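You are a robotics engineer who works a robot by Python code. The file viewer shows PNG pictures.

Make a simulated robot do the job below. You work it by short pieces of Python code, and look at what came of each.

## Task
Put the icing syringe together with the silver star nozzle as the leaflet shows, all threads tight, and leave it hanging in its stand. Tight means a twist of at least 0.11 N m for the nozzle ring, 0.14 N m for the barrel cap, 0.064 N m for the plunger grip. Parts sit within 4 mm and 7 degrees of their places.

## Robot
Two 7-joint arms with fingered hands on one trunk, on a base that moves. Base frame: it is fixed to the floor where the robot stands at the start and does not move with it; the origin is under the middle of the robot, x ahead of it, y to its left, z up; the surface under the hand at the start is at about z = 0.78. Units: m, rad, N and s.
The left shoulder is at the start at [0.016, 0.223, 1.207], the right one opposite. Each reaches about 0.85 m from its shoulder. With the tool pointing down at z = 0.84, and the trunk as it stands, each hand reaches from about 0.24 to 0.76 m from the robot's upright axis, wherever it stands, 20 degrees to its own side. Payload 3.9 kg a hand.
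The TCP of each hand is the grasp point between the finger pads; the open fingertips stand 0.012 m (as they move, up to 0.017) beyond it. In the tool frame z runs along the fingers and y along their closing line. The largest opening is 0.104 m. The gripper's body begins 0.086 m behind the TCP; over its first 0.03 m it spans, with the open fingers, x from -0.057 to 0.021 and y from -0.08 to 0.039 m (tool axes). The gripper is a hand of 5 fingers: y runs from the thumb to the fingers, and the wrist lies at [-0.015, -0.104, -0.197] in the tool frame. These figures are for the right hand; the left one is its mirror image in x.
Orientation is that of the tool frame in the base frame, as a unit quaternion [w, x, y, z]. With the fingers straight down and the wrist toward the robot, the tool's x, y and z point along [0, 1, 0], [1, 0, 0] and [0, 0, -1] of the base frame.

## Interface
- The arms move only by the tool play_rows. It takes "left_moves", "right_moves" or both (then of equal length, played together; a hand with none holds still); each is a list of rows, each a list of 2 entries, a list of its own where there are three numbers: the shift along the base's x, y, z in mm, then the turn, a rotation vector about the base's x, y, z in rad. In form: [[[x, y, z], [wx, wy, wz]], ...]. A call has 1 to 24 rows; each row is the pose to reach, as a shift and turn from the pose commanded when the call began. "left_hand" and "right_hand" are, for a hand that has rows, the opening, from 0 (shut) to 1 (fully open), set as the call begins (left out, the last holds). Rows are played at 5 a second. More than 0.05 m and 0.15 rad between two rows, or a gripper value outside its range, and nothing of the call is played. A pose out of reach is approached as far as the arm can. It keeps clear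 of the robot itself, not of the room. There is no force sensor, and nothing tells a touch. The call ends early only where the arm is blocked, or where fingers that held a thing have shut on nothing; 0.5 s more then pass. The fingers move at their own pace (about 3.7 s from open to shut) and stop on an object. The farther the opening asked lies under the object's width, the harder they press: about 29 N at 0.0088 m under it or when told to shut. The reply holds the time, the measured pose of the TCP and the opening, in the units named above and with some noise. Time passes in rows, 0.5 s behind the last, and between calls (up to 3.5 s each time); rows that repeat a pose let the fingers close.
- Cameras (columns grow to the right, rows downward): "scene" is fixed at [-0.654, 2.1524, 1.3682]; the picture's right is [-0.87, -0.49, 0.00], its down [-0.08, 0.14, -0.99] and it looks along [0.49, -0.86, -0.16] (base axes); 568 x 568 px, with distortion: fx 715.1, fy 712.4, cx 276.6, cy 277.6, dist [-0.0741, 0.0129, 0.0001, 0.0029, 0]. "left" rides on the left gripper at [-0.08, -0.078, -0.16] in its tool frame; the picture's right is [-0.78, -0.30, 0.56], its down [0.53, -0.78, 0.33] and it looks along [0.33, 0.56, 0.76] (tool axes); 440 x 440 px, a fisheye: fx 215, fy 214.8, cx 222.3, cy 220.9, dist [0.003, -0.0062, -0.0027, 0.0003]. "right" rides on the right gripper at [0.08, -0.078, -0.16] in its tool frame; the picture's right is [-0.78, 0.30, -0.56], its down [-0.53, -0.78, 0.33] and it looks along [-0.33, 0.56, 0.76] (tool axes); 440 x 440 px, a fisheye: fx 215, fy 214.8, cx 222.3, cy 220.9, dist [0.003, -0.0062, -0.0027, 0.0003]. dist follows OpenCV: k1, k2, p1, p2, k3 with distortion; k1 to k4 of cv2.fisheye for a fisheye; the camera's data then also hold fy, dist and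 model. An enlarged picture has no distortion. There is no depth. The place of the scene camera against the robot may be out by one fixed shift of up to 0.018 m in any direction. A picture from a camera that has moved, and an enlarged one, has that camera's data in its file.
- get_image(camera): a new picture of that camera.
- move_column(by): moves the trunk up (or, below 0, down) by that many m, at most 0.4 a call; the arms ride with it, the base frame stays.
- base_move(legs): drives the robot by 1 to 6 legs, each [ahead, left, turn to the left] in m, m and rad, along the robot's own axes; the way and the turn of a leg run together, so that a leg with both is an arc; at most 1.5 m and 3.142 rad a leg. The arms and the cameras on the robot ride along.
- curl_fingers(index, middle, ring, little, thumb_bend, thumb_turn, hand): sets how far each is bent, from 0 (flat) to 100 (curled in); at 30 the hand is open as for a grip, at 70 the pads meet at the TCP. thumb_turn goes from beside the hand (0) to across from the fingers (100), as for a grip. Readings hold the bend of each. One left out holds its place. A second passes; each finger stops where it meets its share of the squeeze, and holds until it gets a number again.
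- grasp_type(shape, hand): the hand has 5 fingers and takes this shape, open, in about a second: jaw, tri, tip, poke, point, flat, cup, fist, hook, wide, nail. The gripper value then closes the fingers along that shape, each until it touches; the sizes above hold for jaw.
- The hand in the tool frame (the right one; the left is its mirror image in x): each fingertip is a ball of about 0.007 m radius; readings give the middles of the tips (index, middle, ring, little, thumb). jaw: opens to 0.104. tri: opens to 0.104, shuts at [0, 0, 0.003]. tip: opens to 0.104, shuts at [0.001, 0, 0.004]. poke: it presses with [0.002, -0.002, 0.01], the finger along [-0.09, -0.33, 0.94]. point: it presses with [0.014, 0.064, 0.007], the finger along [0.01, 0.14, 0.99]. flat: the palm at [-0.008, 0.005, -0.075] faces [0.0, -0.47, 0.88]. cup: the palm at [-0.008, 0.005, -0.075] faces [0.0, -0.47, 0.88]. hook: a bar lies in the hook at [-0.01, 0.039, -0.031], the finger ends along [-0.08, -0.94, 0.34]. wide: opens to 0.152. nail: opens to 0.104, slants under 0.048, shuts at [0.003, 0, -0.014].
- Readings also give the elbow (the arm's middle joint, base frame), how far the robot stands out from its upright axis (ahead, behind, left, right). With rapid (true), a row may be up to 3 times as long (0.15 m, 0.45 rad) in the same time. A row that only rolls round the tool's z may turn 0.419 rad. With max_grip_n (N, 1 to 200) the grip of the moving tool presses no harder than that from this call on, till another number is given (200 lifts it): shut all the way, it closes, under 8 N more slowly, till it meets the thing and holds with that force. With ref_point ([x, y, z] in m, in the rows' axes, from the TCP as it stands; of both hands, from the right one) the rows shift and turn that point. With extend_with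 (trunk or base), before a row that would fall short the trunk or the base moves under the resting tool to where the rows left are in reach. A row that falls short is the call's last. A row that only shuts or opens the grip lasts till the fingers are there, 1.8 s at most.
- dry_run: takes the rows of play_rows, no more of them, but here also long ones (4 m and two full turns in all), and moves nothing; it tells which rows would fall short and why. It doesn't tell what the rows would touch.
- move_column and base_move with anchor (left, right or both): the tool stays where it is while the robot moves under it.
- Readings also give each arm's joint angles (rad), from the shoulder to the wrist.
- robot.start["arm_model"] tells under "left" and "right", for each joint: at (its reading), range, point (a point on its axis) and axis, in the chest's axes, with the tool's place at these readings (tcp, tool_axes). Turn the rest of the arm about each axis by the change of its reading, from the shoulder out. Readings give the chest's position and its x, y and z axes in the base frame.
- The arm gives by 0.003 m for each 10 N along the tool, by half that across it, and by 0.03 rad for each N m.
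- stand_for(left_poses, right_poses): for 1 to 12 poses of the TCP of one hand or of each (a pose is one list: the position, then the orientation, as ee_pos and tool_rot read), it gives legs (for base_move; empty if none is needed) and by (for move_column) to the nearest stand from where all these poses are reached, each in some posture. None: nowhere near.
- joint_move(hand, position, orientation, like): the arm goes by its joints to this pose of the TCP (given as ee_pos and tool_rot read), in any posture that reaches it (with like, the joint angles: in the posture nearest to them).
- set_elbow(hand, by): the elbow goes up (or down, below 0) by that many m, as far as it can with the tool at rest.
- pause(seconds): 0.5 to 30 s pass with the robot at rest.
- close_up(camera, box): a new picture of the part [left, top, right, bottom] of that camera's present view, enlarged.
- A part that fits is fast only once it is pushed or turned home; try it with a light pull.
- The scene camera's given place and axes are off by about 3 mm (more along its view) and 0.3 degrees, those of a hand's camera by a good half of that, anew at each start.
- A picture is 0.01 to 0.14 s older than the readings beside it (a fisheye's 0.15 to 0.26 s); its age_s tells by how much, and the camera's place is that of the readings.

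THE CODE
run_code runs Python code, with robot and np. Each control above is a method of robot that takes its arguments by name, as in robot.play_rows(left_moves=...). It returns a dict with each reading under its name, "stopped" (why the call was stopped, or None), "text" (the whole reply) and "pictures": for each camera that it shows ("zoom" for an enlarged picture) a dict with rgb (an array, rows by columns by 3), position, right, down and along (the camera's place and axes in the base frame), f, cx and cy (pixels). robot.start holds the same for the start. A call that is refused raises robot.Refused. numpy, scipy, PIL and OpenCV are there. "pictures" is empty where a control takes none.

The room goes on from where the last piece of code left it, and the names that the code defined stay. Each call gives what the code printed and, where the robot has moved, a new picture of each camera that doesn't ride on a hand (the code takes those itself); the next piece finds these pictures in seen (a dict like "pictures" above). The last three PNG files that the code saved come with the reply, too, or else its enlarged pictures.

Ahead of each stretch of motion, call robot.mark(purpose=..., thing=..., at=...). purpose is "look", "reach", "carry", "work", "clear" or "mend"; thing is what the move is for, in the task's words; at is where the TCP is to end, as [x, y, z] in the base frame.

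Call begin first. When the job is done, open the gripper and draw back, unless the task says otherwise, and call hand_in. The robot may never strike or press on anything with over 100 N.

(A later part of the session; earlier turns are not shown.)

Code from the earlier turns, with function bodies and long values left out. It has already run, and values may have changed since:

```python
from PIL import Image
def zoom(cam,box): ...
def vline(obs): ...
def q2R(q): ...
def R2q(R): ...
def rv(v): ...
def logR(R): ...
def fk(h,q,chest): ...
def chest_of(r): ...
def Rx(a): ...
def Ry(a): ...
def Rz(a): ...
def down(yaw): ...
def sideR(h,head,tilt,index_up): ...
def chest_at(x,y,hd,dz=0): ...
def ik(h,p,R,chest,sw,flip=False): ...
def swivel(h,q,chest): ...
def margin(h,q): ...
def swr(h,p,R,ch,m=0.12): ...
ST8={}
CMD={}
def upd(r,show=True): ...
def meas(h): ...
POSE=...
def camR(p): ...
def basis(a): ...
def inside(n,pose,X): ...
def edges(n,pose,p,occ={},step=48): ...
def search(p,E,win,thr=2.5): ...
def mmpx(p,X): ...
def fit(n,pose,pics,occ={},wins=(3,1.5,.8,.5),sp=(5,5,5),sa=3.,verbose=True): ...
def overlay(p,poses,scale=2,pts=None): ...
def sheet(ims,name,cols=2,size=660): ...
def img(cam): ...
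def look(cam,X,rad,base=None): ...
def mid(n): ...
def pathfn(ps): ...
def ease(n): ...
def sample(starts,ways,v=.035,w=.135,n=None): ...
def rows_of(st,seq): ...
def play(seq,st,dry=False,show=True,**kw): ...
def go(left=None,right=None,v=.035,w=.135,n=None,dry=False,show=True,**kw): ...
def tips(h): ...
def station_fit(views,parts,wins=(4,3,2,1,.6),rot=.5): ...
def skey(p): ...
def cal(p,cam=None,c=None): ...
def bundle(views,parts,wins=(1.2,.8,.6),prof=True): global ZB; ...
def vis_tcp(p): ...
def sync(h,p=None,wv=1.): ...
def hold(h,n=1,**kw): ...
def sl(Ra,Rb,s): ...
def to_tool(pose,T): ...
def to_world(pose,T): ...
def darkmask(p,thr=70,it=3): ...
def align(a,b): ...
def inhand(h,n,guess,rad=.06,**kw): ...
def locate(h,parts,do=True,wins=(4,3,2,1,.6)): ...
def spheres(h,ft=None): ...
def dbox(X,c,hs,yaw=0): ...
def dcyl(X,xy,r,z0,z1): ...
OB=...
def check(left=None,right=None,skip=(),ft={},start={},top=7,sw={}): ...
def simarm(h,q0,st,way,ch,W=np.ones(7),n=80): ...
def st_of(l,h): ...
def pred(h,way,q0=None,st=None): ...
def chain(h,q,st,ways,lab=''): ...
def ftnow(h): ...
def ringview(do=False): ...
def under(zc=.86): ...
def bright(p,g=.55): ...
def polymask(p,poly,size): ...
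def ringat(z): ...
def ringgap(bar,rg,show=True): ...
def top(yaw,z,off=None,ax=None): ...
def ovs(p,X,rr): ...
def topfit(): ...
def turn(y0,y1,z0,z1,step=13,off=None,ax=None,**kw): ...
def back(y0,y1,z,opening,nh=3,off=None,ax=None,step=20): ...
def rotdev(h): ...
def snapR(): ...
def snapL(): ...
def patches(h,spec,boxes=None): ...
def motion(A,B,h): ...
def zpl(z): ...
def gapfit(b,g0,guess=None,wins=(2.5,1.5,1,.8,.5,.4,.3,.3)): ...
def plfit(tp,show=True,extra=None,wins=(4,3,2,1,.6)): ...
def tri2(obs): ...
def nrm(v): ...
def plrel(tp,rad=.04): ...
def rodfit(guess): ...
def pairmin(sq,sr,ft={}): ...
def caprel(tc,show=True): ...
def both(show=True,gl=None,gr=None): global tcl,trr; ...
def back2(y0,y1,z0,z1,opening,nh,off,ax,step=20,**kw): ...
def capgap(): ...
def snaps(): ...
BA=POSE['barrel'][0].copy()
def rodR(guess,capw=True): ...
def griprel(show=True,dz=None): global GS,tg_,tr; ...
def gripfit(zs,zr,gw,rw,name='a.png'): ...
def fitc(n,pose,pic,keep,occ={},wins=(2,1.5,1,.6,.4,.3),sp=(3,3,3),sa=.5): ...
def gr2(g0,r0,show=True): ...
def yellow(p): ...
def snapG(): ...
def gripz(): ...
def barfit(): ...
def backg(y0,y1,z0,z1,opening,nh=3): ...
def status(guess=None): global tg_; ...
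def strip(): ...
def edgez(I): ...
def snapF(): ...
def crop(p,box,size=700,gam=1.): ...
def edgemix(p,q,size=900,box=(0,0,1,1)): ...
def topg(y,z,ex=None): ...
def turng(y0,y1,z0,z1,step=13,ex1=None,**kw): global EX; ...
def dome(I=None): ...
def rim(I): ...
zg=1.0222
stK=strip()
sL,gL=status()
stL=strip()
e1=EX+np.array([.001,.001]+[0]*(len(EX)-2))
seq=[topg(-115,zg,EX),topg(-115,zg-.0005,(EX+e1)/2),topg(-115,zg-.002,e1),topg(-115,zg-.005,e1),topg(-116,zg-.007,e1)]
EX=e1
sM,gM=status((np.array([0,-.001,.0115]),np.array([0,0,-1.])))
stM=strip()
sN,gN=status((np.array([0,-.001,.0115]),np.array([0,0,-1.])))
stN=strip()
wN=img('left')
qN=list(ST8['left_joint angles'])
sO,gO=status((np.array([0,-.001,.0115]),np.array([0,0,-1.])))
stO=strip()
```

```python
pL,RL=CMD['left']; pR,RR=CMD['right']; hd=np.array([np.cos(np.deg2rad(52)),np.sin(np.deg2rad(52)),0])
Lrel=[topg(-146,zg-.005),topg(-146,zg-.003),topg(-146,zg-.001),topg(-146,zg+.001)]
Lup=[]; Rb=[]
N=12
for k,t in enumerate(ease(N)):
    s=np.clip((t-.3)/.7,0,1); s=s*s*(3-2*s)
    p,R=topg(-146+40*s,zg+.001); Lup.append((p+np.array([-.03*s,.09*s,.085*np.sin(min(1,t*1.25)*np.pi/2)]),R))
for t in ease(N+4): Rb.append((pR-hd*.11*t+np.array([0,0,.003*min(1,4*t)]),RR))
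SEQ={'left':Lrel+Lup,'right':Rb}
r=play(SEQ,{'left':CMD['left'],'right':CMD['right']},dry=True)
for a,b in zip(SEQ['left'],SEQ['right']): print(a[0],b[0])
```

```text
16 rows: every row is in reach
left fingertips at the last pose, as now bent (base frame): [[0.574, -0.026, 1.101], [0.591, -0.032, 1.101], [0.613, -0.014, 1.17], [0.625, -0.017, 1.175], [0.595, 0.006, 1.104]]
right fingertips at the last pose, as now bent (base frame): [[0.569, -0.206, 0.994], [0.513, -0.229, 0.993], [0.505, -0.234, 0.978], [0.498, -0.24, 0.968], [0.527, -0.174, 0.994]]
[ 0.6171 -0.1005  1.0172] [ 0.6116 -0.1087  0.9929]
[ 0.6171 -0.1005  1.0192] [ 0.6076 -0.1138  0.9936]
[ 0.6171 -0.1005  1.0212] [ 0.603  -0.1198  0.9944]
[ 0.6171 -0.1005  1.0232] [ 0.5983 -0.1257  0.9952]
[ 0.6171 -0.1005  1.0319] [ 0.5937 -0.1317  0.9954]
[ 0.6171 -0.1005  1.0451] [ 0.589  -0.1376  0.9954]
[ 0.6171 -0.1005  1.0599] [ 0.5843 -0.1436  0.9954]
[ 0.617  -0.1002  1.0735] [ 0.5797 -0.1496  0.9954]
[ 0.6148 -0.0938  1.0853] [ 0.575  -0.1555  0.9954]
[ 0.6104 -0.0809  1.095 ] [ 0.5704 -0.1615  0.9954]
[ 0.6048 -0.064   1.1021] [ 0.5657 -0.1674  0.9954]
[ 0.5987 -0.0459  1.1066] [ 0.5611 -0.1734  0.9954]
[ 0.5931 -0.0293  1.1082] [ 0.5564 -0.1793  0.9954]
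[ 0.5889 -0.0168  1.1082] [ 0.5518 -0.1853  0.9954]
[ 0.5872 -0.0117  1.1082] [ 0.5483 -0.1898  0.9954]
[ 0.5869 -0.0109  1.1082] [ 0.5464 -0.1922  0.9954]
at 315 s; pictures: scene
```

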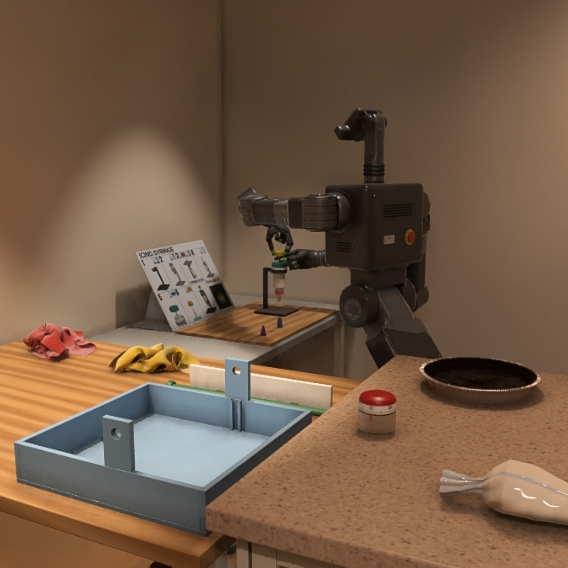

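```python
Rb=[(pR-hd*.10*t+np.array([0,0,.001*min(1,8*t)+.012*t*t]),RR) for t in ease(N+4)]
SEQ={'left':Lrel+Lup,'right':Rb}
pred('right',[Rb[-1]]); pred('left',[Lup[3],Lup[6],Lup[-1]])
check(left=[Lup[3],Lup[6],Lup[-1]],right=[Rb[7],Rb[10],Rb[-1]],top=12)
print(list(OB))
```

```text
[ 0.06  0.26 -0.09  2.03  0.84 -0.66  0.99] [ 0.123 -0.181  0.89 ] sw 18 m 0.48
   [ 0.04  0.29 -0.07  2.05  0.88 -0.66  0.99] [ 0.115 -0.19   0.893] sw 20 m 0.47
   [ 0.03  0.32 -0.05  2.06  0.92 -0.65  0.98] [ 0.107 -0.199  0.896] sw 22 m 0.45
   [ 0.01  0.35 -0.03  2.07  0.97 -0.65  0.97] [ 0.098 -0.207  0.899] sw 24 m 0.44
   [-0.01  0.39 -0.    2.08  1.01 -0.64  0.96] [ 0.09  -0.216  0.903] sw 26 m 0.43
   [-0.03  0.42  0.02  2.09  1.06 -0.63  0.95] [ 0.081 -0.224  0.907] sw 29 m 0.43
   [-0.05  0.45  0.05  2.09  1.11 -0.63  0.93] [ 0.073 -0.232  0.912] sw 31 m 0.42
   [-0.07  0.48  0.07  2.1   1.16 -0.62  0.91] [ 0.065 -0.239  0.916] sw 33 m 0.42
   [ 1.6  -0.1  -1.37  0.65  2.07 -1.64 -1.45] [0.538 0.192 1.216] sw 80 m 0.31
   [ 1.64 -0.1  -1.36  0.65  2.08 -1.66 -1.41] [0.537 0.192 1.229] sw 80 m 0.31
   [ 1.65  0.01 -1.35  0.84  2.09 -1.58 -1.24] [0.551 0.225 1.232] sw 80 m 0.41
   [ 1.65  0.13 -1.35  1.05  2.08 -1.49 -1.06] [0.561 0.263 1.233] sw 80 m 0.51
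   [ 1.66  0.23 -1.35  1.21  2.06 -1.41 -0.9 ] [0.567 0.294 1.233] sw 81 m 0.60
   [ 1.67  0.32 -1.37  1.35  2.03 -1.33 -0.75] [0.569 0.323 1.235] sw 82 m 0.68
   [ 1.68  0.4  -1.38  1.48  1.99 -1.25 -0.59] [0.568 0.35  1.239] sw 84 m 0.75
   [ 1.7   0.47 -1.4   1.59  1.94 -1.2  -0.44] [0.565 0.373 1.243] sw 85 m 0.81
R cap 1 (tip0 @0.03); R sring 3 (prox2 @0.03); R barrel 6 (tip0 @0.03); L plunger 7 (tip0 @0.03); B  12 (tip0/thumbip @0.03); R plunger 14 (tip0 @0.03); L cap 25 (tip0 @0.03); R sarm 27 (tip0 @0.03); L barrel 29 (tip0 @0.03); R post 39 (tip0 @0.03); L sring 44 (tip0 @0.03); L sarm 51 (tip4 @0.03)
['board', 'table', 'wall', 'leaflet', 'sbase', 'post', 'sarm', 'sring', 'barrel', 'neck', 'plunger', 'cap', 'blue', 'purple', 'grip']
at 315 s; pictures: none, as the robot has not moved
```

```python
robot.mark(purpose='clear',thing='icing syringe',at=[float(x) for x in Lup[-1][0]])
r=play(SEQ,{'left':CMD['left'],'right':CMD['right']},left_hand=.7,right_hand=.6)
print(r['stopped'])
ob=barfit(); g3=gripz(); dome()
za=bright(look('scene',BA-[0,0,.06],.13),.8)
zl=bright(look('left',BA-[0,0,.04],.13),.8); zr=bright(look('right',BA-[0,0,.04],.13),.8)
zb2=bright(look('scene',[.62,.05,.88],.36),.8)
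sheet([za,zb2,zl,zr],'end.png',size=750)
```

```text
L [0.5881, -0.0133, 1.108] w 0.0714 q [1.738, 0.475, -1.482, 1.581, 1.995, -1.143, -0.48] el [0.5659, 0.376, 1.2568] sw 89
R [0.5532, -0.1847, 1.0046] w 0.0609 q [-0.077, 0.49, 0.063, 2.091, 1.168, -0.604, 0.902] el [0.0657, -0.2413, 0.9198] sw 34
  left err mm [ 1.2 -2.4 -0.2] deg [ 0.02  0.11 -0.1 ] rows 16
  right err mm [ 0.6 -0.4 -0.8] deg [ 0.03 -0.04 -0.1 ] rows 16
None
barrel [ 0.6163 -0.1029  0.979 ] tilt deg [ 0.1 -0.3]
  dome top 1026.87  cap back edge 985.84
at 319 s; pictures: scene, end.png
```

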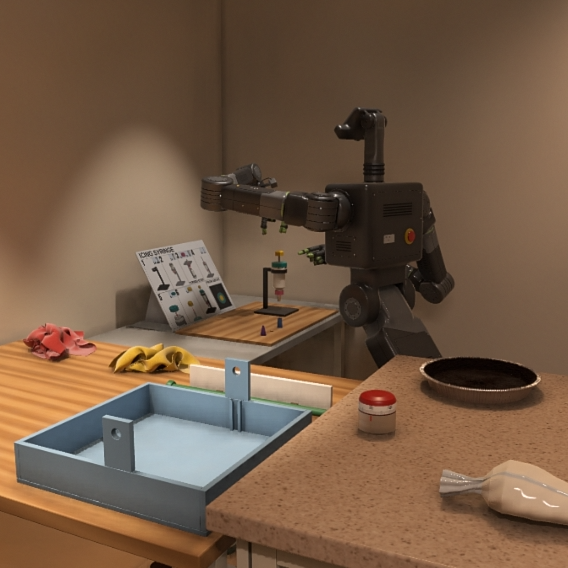

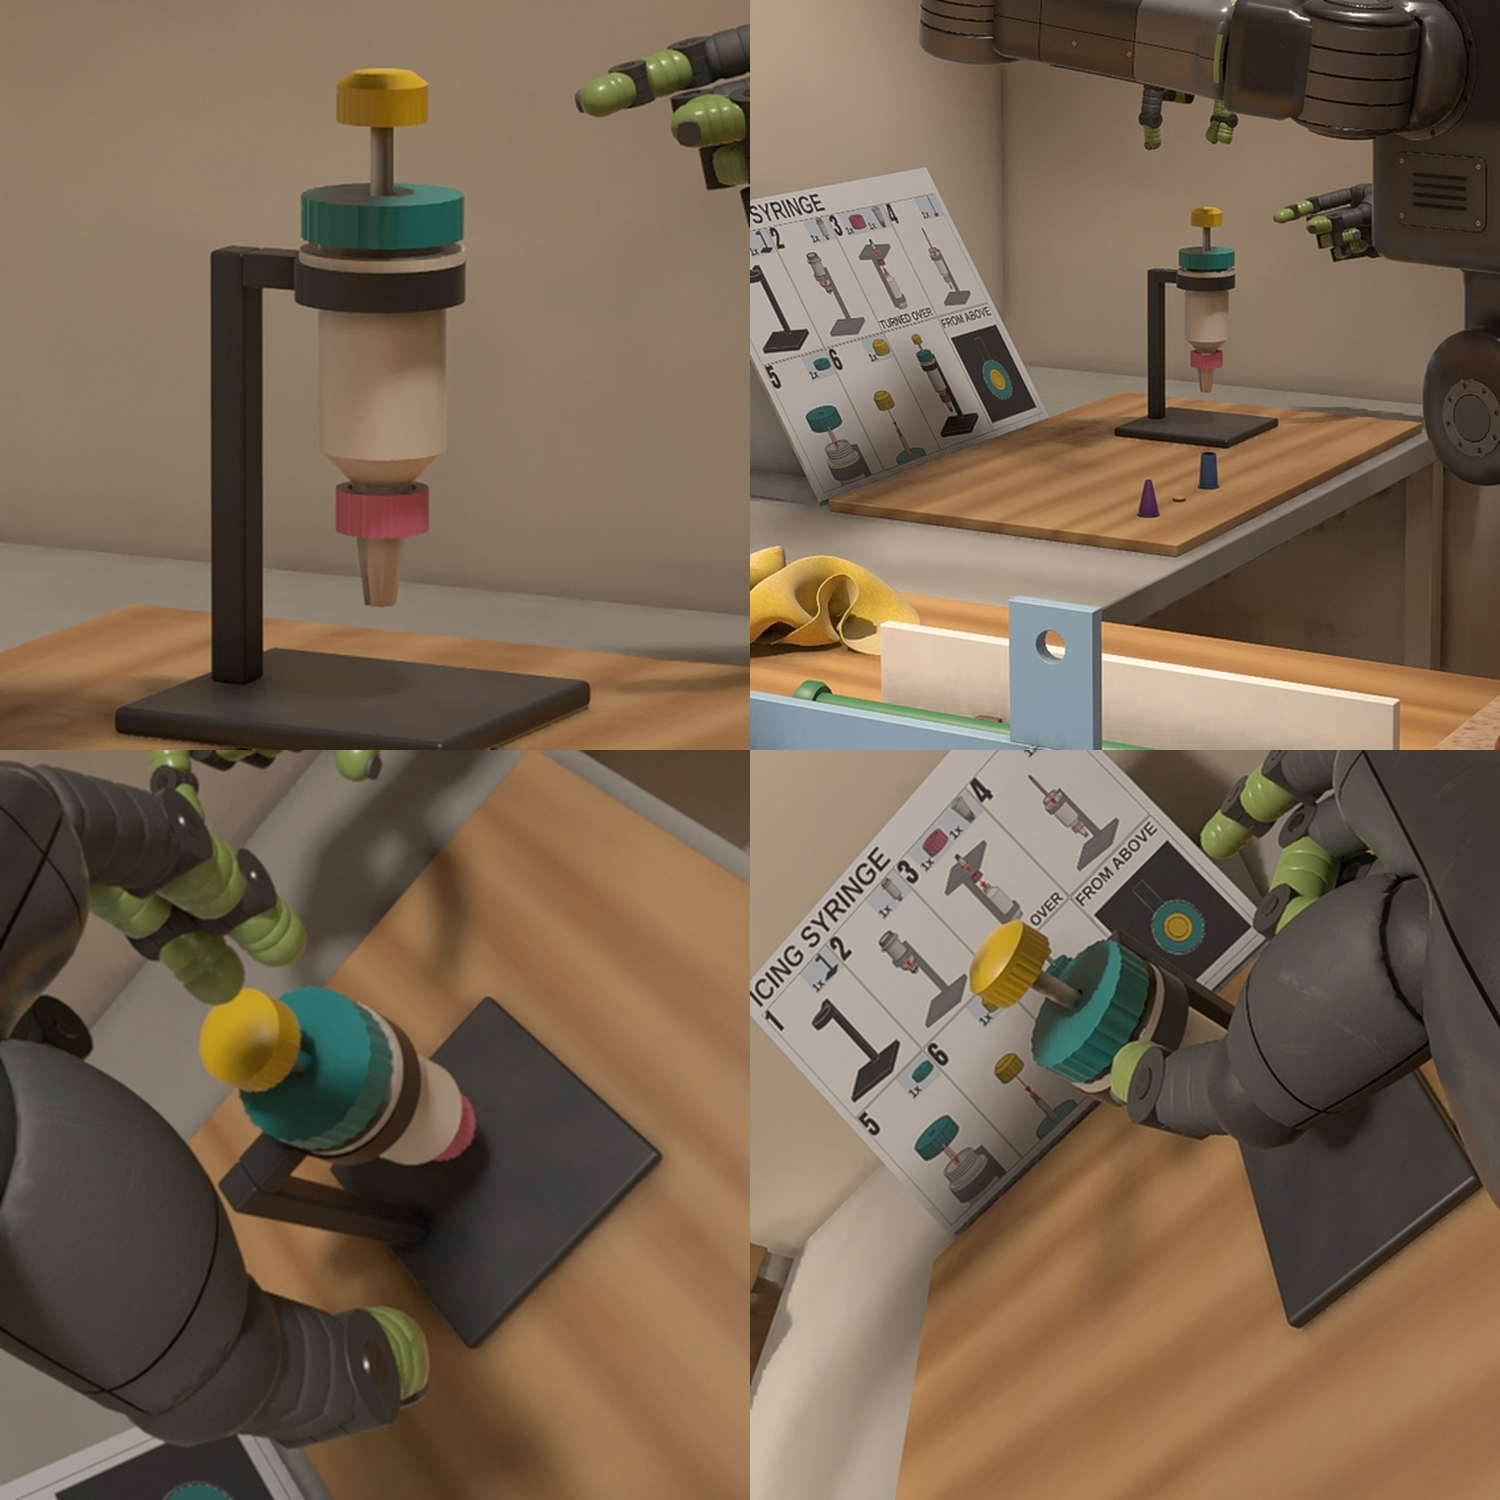

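```python
zn=bright(look('scene',[BA[0]-.001,BA[1],.865],.035),.8)
zf=bright(zoom('scene',[192,280,228,316]),.7)
z3=bright(zoom('scene',[164,240,212,288]),.8)
p0=robot.start['pictures']['scene']; p1=img('scene')
a0=np.asarray(p0['rgb']); a1=np.asarray(p1['rgb'])
sheet([zn,zf,z3,ob,Image.fromarray(a0.astype(np.uint8)),Image.fromarray(a1.astype(np.uint8))],'final.png',cols=3,size=600)
zb=look('scene',BA-[0,0,.06],.09)
for nm,g in(('ring',(np.array([.6163,-.1029,.864]),np.array([0,0,1.]))),('cap',(np.array([.6163,-.1029,.968]),np.array([0,0,1.]))),('stand',(np.array([.6165,-.1025,.9597]),np.array([0,0,1.])))):
    f_=fit(nm,g,[zb],{k:v for k,v in POSE.items() if k in('barrel','cap','stand','ring') and k!=nm},wins=(4,3,2,1,.6,.4),sp=(1,1,2),sa=2,verbose=False); print(nm,f_[0],np.rad2deg(f_[1][:2]).round(1))
```

```text
ring [ 0.6164 -0.1028  0.8639] [-0.  -0.1]
cap [ 0.6163 -0.1029  0.968 ] [-0.2  0.1]
stand [ 0.6169 -0.1023  0.9597] [-0.1 -0.1]
at 319 s; pictures: final.png
```

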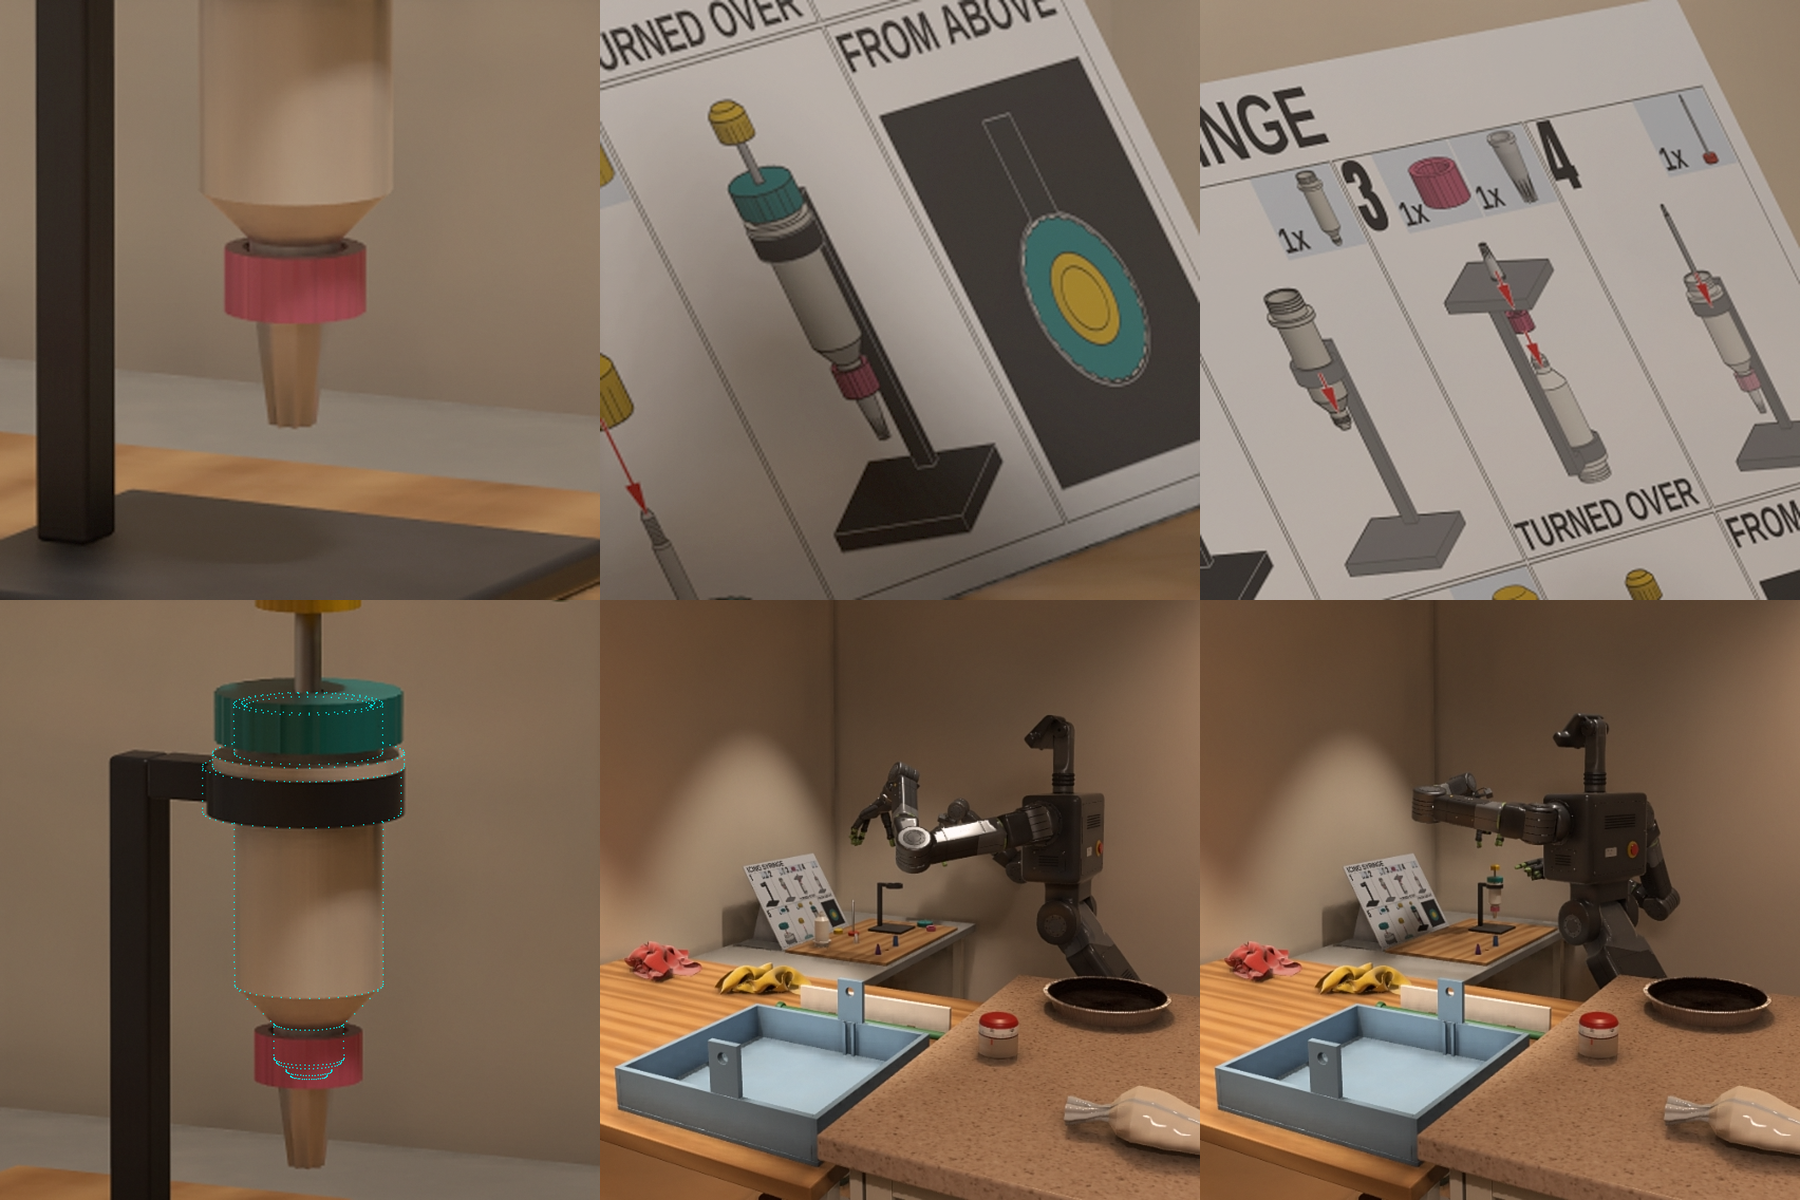

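Request:
hand_in()

```text
Handed in.
```

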